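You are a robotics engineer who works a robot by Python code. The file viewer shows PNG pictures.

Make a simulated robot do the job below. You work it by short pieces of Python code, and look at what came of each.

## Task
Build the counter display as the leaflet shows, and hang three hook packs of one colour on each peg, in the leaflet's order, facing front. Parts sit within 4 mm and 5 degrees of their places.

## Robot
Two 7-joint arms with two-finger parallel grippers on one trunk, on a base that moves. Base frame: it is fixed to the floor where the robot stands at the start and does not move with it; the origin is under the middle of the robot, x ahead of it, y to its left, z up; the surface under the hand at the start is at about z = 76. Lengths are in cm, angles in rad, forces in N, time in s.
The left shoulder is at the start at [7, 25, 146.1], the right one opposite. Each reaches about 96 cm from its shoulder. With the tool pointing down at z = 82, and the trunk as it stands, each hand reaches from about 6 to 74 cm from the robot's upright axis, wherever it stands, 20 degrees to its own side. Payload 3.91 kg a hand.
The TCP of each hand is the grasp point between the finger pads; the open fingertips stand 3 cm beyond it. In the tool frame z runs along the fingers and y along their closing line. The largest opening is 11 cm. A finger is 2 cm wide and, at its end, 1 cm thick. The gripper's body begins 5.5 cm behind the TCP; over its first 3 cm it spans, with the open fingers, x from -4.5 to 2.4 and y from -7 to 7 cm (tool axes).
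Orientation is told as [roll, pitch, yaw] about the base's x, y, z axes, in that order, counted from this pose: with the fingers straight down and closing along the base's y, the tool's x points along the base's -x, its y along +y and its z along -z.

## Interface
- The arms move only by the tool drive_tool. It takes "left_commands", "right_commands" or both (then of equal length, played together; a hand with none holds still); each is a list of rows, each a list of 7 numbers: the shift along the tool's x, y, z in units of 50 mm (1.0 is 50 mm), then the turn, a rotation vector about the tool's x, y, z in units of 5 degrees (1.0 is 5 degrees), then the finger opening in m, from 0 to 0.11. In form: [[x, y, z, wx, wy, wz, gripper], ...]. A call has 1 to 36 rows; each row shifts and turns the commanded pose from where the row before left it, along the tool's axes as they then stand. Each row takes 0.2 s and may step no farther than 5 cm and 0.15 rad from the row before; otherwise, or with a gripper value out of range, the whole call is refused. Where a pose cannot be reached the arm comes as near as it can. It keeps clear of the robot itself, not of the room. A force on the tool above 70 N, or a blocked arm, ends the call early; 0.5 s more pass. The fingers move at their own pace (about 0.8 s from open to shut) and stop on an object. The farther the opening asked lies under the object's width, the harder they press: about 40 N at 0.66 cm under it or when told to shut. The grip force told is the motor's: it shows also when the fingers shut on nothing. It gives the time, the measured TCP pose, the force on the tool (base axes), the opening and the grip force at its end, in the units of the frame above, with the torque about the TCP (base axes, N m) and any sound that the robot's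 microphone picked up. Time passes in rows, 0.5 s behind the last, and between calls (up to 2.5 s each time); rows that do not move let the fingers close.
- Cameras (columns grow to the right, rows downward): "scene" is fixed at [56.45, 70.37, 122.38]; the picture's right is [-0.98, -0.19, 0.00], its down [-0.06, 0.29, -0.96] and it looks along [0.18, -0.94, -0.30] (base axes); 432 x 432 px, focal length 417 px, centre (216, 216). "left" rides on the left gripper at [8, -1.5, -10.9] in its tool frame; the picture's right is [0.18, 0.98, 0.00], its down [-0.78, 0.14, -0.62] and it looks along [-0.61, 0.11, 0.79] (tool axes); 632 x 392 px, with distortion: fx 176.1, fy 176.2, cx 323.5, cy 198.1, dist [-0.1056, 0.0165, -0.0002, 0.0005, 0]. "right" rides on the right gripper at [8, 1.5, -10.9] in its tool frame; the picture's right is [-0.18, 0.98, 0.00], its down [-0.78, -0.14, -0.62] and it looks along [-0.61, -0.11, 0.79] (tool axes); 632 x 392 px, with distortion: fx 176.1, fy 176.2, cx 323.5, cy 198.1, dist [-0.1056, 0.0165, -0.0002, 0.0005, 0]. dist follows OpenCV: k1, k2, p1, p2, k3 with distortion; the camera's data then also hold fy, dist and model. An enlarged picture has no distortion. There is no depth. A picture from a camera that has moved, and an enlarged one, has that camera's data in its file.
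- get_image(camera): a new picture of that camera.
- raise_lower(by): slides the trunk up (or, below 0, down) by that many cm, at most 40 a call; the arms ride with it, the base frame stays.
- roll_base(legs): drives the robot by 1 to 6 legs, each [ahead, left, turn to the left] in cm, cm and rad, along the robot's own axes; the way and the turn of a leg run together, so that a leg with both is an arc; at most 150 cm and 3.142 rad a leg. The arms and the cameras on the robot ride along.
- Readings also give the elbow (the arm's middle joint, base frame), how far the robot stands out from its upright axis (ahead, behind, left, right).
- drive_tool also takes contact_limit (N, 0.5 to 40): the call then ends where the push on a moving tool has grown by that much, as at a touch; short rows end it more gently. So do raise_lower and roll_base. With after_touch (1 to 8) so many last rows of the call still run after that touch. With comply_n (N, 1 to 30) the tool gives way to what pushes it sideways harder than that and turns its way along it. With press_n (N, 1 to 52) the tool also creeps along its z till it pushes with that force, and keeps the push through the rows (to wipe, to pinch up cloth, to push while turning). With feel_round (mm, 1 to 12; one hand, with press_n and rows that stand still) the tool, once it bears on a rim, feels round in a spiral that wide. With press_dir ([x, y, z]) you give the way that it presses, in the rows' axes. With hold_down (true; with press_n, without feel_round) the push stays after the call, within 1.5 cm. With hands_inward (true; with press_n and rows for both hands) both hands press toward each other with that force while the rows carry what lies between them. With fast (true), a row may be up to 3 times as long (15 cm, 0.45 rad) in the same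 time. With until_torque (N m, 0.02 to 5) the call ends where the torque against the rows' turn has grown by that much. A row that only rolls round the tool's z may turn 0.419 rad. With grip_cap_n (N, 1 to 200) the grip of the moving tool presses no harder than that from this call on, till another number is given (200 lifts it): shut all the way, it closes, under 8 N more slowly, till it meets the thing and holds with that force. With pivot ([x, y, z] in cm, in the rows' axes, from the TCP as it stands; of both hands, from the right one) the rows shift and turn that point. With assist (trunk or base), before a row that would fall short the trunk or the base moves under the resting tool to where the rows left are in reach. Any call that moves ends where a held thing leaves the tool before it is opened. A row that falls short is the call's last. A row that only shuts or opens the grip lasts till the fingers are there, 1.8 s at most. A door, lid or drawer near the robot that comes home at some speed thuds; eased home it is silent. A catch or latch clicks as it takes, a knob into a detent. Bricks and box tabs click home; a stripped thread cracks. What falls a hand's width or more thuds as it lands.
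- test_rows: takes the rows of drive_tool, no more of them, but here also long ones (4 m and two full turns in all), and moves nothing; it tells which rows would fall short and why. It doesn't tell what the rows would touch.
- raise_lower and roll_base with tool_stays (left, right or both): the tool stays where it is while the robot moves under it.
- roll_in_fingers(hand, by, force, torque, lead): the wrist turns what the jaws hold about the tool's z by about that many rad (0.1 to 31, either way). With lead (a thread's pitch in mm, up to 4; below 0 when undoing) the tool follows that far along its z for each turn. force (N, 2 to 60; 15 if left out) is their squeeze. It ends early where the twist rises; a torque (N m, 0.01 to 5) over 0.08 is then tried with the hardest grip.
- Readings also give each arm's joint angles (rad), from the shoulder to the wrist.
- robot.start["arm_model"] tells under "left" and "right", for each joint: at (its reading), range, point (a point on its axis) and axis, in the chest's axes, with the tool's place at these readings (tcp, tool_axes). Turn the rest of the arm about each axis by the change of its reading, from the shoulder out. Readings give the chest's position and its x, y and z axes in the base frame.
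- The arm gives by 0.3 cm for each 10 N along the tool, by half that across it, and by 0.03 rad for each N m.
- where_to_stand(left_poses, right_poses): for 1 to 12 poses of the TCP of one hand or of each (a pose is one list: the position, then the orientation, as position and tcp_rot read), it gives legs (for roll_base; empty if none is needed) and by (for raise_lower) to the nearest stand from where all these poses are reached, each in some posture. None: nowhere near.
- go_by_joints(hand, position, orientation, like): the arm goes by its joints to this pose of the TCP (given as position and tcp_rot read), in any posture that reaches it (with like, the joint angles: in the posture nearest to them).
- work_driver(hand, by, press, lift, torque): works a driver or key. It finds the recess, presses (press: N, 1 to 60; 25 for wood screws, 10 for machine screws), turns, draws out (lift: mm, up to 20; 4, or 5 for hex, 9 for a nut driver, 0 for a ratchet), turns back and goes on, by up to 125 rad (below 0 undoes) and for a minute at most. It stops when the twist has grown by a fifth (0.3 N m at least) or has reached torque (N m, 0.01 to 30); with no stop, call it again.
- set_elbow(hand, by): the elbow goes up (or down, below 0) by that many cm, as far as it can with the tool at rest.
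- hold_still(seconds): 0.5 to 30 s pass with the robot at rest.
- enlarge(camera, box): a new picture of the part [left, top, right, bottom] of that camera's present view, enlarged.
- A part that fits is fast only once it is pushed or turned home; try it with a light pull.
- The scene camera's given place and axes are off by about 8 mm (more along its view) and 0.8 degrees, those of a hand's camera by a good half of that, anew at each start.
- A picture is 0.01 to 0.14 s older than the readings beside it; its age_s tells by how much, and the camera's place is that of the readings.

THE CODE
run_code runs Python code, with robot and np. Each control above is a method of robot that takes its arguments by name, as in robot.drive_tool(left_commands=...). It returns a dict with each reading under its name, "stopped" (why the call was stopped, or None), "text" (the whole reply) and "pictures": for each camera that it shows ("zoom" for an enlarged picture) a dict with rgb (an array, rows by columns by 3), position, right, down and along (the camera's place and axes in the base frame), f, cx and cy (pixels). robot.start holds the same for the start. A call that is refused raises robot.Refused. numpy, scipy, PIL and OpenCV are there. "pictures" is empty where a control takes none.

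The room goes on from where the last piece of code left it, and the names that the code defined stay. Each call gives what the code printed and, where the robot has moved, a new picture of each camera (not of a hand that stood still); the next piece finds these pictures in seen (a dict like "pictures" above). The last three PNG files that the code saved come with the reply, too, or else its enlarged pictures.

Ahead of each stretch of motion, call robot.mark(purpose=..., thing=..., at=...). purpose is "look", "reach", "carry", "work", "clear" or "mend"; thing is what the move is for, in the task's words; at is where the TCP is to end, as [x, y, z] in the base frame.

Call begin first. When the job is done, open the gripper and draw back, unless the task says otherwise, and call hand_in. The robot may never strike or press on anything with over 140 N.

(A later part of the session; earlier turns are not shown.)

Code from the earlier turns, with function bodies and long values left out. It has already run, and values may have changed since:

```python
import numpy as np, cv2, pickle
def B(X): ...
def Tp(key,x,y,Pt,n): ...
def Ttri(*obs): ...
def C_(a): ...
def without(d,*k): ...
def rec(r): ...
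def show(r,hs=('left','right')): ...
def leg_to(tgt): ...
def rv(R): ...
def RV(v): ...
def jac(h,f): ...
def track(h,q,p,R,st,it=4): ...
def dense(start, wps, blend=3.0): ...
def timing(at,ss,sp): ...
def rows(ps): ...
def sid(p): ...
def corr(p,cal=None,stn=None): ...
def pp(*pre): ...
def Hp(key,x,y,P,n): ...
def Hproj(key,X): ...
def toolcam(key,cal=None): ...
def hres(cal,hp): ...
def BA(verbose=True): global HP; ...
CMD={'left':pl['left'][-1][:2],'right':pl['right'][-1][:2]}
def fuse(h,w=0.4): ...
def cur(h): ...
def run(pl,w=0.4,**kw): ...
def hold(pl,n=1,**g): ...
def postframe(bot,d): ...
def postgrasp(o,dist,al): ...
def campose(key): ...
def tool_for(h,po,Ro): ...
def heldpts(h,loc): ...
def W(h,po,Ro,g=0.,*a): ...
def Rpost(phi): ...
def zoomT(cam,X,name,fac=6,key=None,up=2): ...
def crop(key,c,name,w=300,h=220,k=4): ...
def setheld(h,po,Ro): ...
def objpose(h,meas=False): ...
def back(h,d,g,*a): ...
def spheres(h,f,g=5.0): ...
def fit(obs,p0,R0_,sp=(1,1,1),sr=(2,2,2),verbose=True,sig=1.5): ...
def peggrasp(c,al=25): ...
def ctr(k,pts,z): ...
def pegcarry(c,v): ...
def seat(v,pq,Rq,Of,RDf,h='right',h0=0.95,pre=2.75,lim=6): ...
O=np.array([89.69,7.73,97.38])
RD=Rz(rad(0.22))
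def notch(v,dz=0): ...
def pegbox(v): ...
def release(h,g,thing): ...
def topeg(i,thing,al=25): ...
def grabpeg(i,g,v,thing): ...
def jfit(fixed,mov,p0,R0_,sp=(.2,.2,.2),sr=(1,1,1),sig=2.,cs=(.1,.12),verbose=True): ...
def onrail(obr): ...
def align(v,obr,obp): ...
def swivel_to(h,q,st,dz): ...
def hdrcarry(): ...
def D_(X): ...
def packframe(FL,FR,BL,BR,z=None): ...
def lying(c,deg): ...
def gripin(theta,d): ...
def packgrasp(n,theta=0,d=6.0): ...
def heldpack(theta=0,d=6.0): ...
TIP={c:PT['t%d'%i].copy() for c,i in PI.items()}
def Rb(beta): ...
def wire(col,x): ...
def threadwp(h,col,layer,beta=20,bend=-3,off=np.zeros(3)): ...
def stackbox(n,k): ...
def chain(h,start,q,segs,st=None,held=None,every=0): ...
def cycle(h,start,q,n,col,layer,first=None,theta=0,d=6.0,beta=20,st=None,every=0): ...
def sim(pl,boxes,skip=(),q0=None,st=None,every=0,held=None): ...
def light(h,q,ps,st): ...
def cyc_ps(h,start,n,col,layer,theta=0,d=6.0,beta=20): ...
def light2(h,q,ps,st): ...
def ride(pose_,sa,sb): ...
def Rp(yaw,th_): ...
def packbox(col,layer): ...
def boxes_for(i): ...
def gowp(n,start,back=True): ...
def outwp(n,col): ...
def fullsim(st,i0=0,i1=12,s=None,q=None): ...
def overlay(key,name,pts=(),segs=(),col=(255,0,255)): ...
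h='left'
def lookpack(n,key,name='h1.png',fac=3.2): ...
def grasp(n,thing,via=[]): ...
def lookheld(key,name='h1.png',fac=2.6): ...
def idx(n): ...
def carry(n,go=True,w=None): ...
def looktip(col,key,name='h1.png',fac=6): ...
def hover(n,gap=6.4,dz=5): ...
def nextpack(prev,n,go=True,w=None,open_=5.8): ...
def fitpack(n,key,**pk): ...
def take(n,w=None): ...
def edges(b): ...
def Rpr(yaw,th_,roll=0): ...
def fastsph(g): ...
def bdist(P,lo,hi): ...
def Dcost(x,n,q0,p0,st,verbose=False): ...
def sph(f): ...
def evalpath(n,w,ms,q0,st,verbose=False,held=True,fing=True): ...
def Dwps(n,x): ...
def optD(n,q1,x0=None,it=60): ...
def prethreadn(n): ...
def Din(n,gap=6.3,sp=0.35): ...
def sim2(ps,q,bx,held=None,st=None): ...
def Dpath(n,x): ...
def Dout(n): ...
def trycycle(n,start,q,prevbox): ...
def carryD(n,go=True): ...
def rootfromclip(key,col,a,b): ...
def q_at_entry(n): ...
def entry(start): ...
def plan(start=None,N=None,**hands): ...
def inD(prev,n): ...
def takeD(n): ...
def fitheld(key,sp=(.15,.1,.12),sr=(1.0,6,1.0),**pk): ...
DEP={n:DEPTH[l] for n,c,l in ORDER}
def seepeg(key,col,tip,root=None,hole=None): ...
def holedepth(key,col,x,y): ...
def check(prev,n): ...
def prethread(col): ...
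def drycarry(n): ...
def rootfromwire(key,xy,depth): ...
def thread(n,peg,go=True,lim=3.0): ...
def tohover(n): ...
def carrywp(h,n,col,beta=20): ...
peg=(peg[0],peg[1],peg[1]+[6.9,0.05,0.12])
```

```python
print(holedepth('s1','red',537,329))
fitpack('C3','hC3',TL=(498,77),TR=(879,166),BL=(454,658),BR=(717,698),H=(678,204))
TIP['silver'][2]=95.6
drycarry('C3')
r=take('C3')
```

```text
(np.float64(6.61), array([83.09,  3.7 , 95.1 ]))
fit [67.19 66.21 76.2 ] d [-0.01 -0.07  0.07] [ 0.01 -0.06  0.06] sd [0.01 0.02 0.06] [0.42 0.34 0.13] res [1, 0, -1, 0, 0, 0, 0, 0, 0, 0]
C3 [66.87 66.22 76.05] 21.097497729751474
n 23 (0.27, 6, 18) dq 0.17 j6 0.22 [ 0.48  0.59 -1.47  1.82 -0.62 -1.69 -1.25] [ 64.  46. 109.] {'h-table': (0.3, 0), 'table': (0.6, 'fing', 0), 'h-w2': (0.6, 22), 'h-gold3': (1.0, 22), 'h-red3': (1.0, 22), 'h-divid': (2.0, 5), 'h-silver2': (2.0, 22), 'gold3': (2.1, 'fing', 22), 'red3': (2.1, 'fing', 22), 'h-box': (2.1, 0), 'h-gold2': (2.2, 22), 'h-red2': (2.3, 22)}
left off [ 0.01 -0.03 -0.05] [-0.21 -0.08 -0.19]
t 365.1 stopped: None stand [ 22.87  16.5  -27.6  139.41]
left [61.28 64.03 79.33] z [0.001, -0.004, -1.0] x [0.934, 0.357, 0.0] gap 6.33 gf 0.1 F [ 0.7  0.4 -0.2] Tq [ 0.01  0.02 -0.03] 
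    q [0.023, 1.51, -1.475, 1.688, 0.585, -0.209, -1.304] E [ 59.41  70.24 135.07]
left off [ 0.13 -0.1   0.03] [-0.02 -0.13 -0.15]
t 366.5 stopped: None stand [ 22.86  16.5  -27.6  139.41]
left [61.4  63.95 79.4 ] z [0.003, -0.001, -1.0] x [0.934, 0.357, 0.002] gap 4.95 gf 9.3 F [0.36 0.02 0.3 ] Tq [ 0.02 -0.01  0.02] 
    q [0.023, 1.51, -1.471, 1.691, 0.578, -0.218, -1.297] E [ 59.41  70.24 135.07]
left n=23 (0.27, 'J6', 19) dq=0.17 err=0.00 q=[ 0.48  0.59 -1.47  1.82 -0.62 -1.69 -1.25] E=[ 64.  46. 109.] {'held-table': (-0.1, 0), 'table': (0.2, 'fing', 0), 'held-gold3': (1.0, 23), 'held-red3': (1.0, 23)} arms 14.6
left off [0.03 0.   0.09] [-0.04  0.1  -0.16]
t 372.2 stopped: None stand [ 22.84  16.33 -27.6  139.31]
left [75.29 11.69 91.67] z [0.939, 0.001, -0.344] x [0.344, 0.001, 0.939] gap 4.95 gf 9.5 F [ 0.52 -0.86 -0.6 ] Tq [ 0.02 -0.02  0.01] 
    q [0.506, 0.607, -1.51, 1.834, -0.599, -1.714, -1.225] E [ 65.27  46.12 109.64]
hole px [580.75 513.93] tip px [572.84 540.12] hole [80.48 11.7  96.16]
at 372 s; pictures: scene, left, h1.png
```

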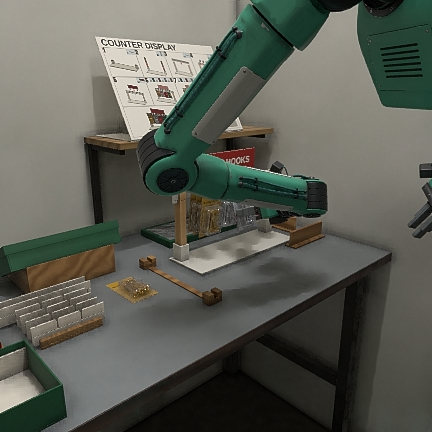

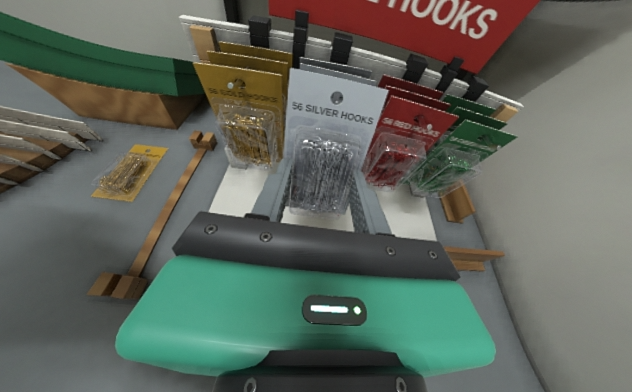

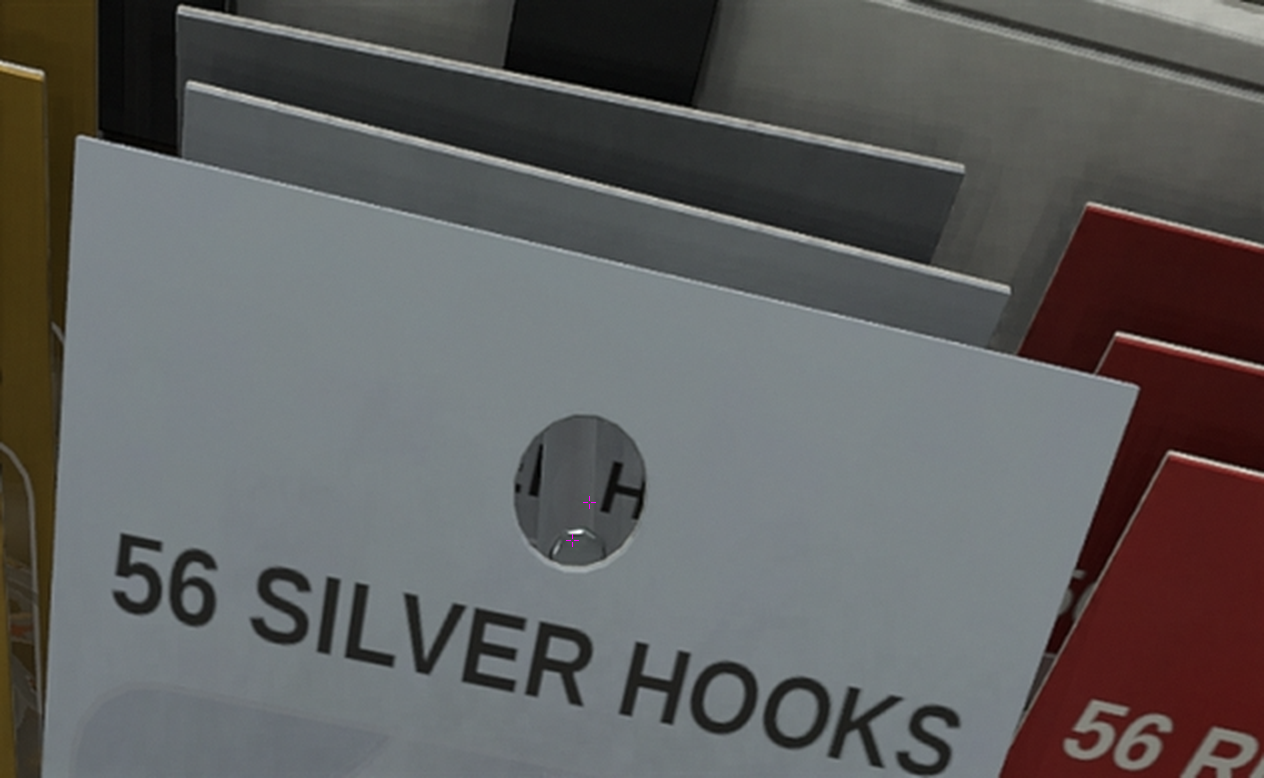

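```python
peg=seepeg('tC3','silver',(578,559),None,(580,493)); peg=(peg[0],peg[1],peg[1]+[6.9,0.05,0.12])
r=thread('C3',peg); looktip('silver','eC3',fac=3)
```

```text
hole d [ 0.12 -0.03  0.  ]
meas tip [81.2  11.69 95.46] [ 0.02 -0.07 -0.14] root [88.84 11.65 95.36] [ 0.02 -0.07 -0.14] cmd-meas [-0.03 -0.12 -0.04]
tip [81.17 11.57 95.42] knee [81.89 11.56 94.9 ] root [88.81 11.53 95.33] hole now [80.49 11.74 96.22]
n 16 (0.26, 6, 15) dq 0.04 j6 1.67 [ 0.53  0.48 -1.6   1.39 -0.96 -1.75 -1.  ] [ 65.  41. 108.] {'red3': (-0.2, 'fing', 15), 'gold3': (0.0, 'fing', 15), 'red2': (0.1, 'fing', 14), 'gold2': (0.5, 'fing', 14), 'red1': (1.9, 'fing', 15), 'gold1': (2.0, 'fing', 15)}
[[80.49 80.68 80.91 81.23 81.57 81.88 82.05 82.2  82.35 82.49 82.61 82.71 82.8  82.88 82.96 83.02 83.05]
 [11.74 11.66 11.58 11.57 11.57 11.56 11.56 11.57 11.57 11.57 11.57 11.57 11.57 11.57 11.57 11.57 11.57]
 [96.22 95.92 95.6  95.36 95.14 94.95 94.9  94.9  94.89 94.86 94.85 94.84 94.84 94.83 94.81 94.77 94.75]]
left off [-0.05 -0.08 -0.01] [0.07 0.4  0.01]
t 376.2 stopped: stopped in row 16 (left hand): the force on the tool changed by as much as was asked; the commanded pose now lies on the row's line, as far along as the tool got stand [ 22.81  16.31 -27.6  139.31]
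left [80.33 11.45 88.31] z [0.995, 0.004, 0.098] x [-0.098, -0.002, 0.995] gap 4.95 gf 8.9 F [-0.58  0.44  2.6 ] Tq [ 0.   -0.12  0.02] 
    q [0.513, 0.487, -1.588, 1.407, -0.965, -1.745, -1.014] E [ 64.28  41.68 107.64]
["stopped in row 16 (left hand): the force on the tool changed by as much as was asked; the commanded pose now lies on the row's line, as far along as the tool got"]
hole px [612.54 484.14] tip px [616.68 404.49] hole [83.05 11.49 94.73]
at 376 s; pictures: scene, left, h1.png
```

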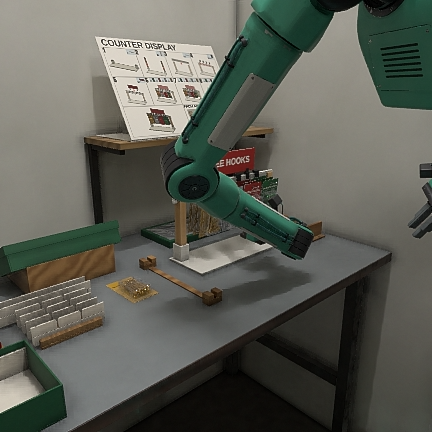

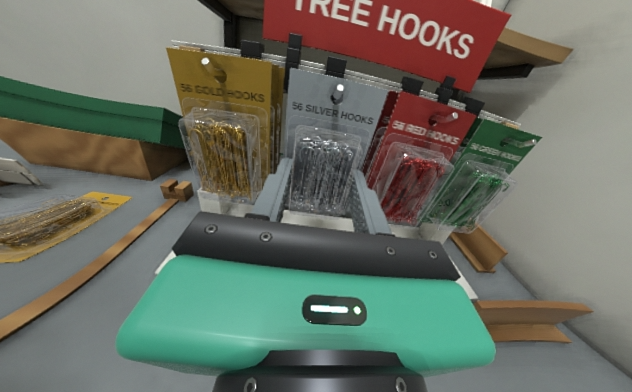

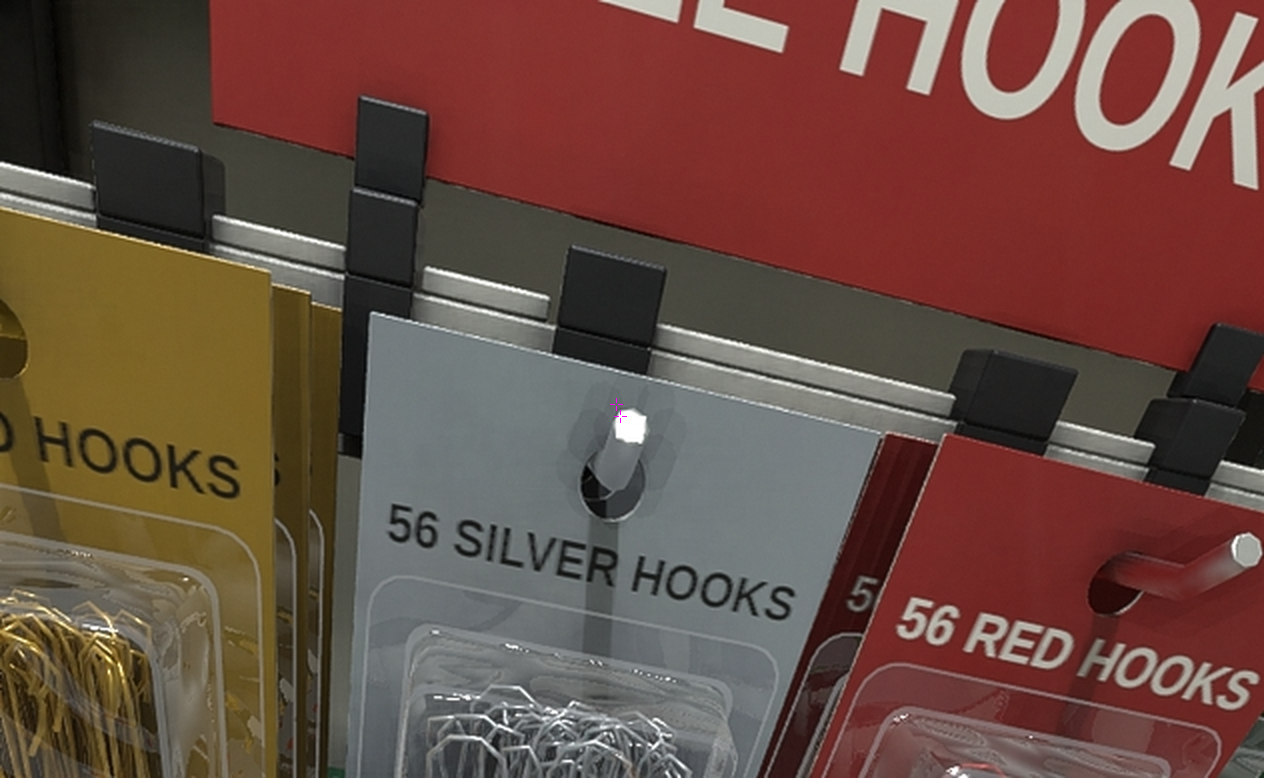

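```python
p,R=CMD[h]; Re=Rpr(-4,88); pe=np.array([67.5,14,92.])
pl=plan(start={h:(p,R,5.8)},left=[(p-3.5*R[:,2]*[1,1,0]+[0,0,0.2],R,5.8,0.5,1.5),(pe,Re,5.8)])
sim(pl,without(boxes_for(11),'silver2'))
release(h,5.8,'silver hook pack')
robot.mark(purpose='clear',thing='silver hook pack',at=list(B(pe)))
r=run(pl,w=0.3)
zoomT('left',[84,7.7,93],'h1.png',1.7,key='fin1')
zoomT('scene',[85,8,91],'s1.png',3.0,key='fin2')
```

```text
left n=8 (0.11, 'J6', 8) dq=0.10 err=0.00 q=[ 0.42  0.57 -1.67  1.79 -1.02 -1.9  -1.17] E=[ 62.  46. 107.] {'red3': (-0.1, 'fing', 0), 'red2': (0.3, 'fing', 0), 'gold3': (0.3, 'fing', 0), 'gold2': (0.8, 'fing', 0), 'silver1': (1.8, 'fing', 0)} arms 14.7
left off [ 0.03  0.13 -0.09] [0.06 0.52 0.12]
t 376.8 stopped: None stand [ 22.85  16.31 -27.6  139.31]
left [80.36 11.58 88.22] z [0.996, 0.006, 0.089] x [-0.089, -0.003, 0.996] gap 5.85 gf 0.0 F [ 0.34 -0.62  0.3 ] Tq [-0.03 -0.02  0.01] 
    q [0.513, 0.489, -1.587, 1.412, -0.958, -1.74, -1.016] E [ 64.18  42.03 107.69]
left off [ 0.12 -0.    0.11] [0.15 0.44 0.16]
t 378.8 stopped: None stand [ 22.78  16.34 -27.6  139.3 ]
left [67.62 14.   92.11] z [0.997, -0.067, -0.043] x [0.042, -0.005, 0.999] gap 5.85 gf 0.0 F [-0.58 -0.06  0.4 ] Tq [ 0.02 -0.01 -0.01] 
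    q [0.206, 0.572, -1.41, 1.803, -1.171, -1.735, -1.269] E [ 56.67  49.42 105.73]
at 379 s; pictures: scene, left, h1.png, s1.png
```

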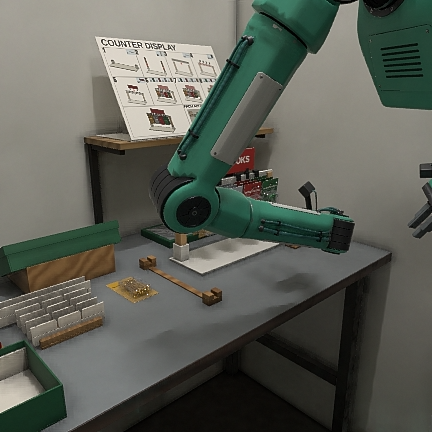

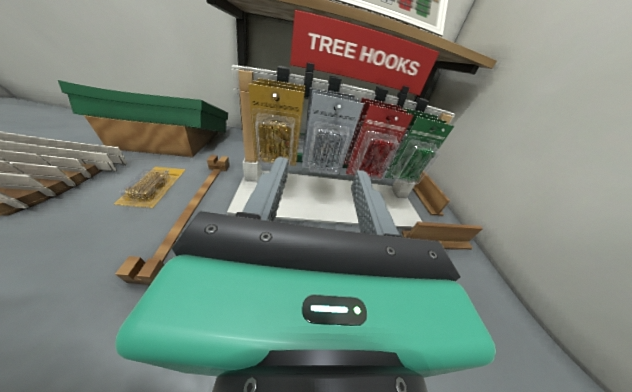

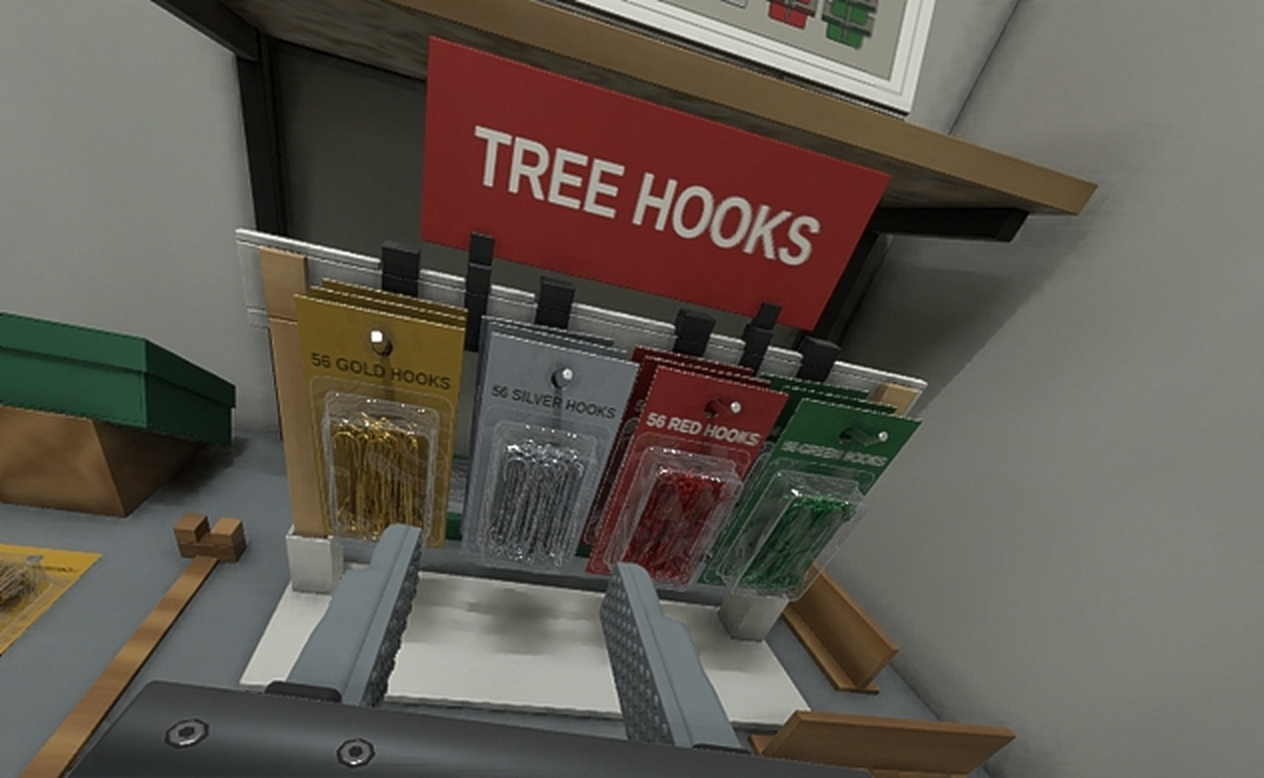

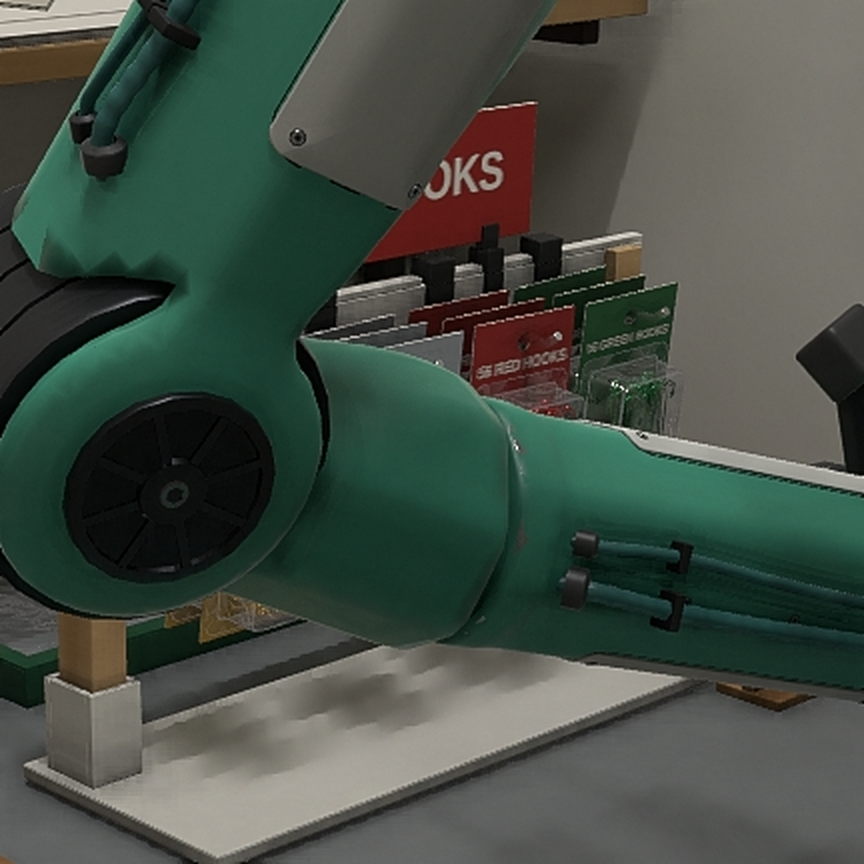

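```python
zoomT('left',[88,18,98],'h1.png',4,key='fL')
zoomT('left',[88,-2,98],'h2.png',4,key='fR')
zoomT('scene',[88,-2,98],'s1.png',6,key='fS')
```

```text
at 379 s; pictures: h1.png, h2.png, s1.png
```

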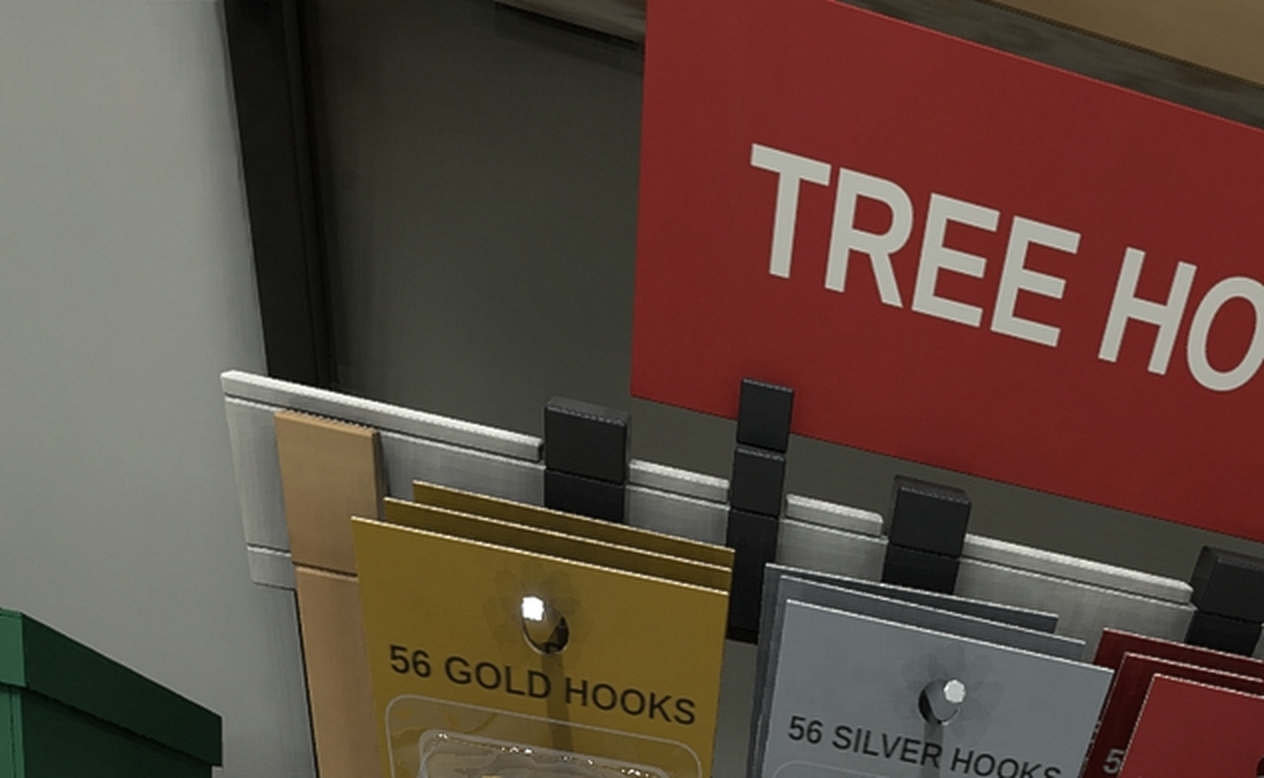

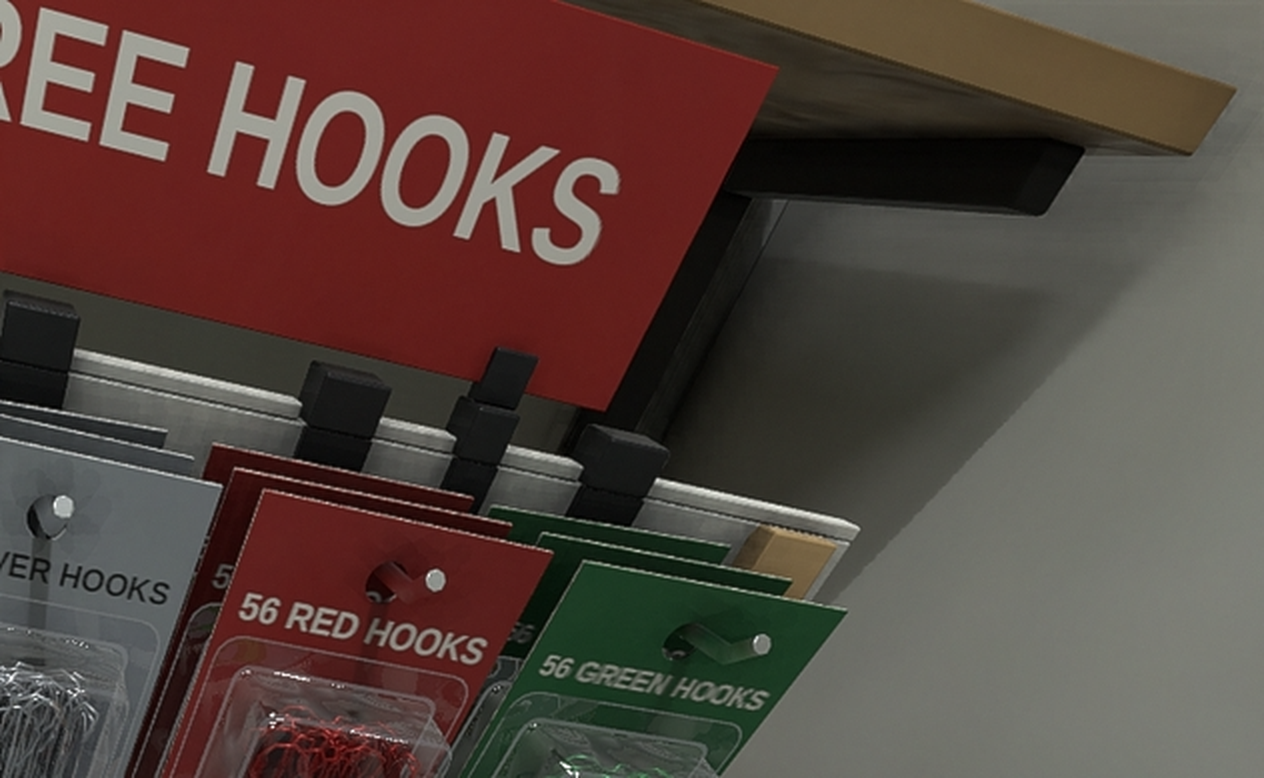

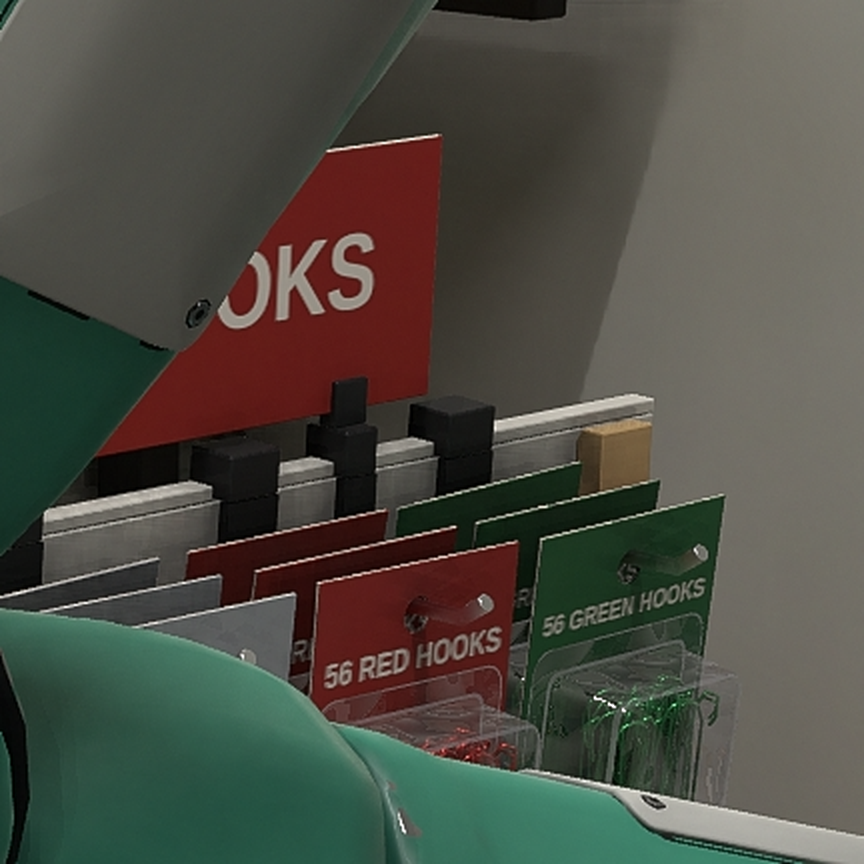

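```python
dd=lambda X: (RD.T@(np.array(X)-O)).round(2).tolist()
print('rail ends',dd(Tp('fL',221,375,O+[-0.33,0,0],[1,0,0])),dd(Tp('fR',860,529,O+[-0.33,0,0],[1,0,0])))
for nm,k,a,b in [('gold','fL',(546,404),(629,418)),('silver','fL',(896,486),(970,501)),('red','fR',(326,372),(391,388)),('green','fR',(609,437),(669,451))]:
    print(nm,'clip top',dd(Tp(k,(a[0]+b[0])/2,(a[1]+b[1])/2,O+[-0.86,0,0],[1,0,0])))
print('hdr',dd(Tp('fL',631,396,O+[-0.1,0,0],[1,0,0])),dd(Tp('fR',604,411,O+[-0.1,0,0],[1,0,0])))
for nm,a,b in [('hdr BR',(604,411),(427,394)),('hdr TR',(779,68),(442,135)),('rail R',(860,529),(654,399)),('red tip',(435,580),(486,603)),('green tip',(762,644),(700,552))]:
    X,e=Ttri(('fR',)+a,('fS',)+b); print(nm,dd(X),e)
print('tips',dd(Tp('fL',533,608,[81.1,0,0],[1,0,0])),dd(Tp('fL',954,691,[81.1,0,0],[1,0,0])))
```

```text
rail ends [-0.25, 19.77, -0.18] [-0.41, -19.99, -0.16]
gold clip top [-0.81, 11.86, 0.7]
silver clip top [-0.85, 3.89, 0.64]
red clip top [-0.88, -4.2, 0.64]
green clip top [-0.91, -12.1, 0.65]
hdr [-0.06, 10.99, 1.09] [-0.14, -11.21, 1.11]
hdr BR [-0.14, -11.23, 1.13] [0.03, 0.03]
hdr TR [-0.41, -11.25, 7.77] [0.02, 0.02]
rail R [-0.15, -20.24, -0.16] [0.02, 0.02]
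red tip [-8.49, -4.29, -1.82] [0.04, 0.04]
green tip [-8.1, -12.64, -1.91] [0.02, 0.02]
tips [-8.54, 11.89, -1.84] [-8.58, 3.84, -1.83]
at 379 s; pictures: none, as the robot has not moved
```

Request:
hand_in()

```text
Handed in.
```

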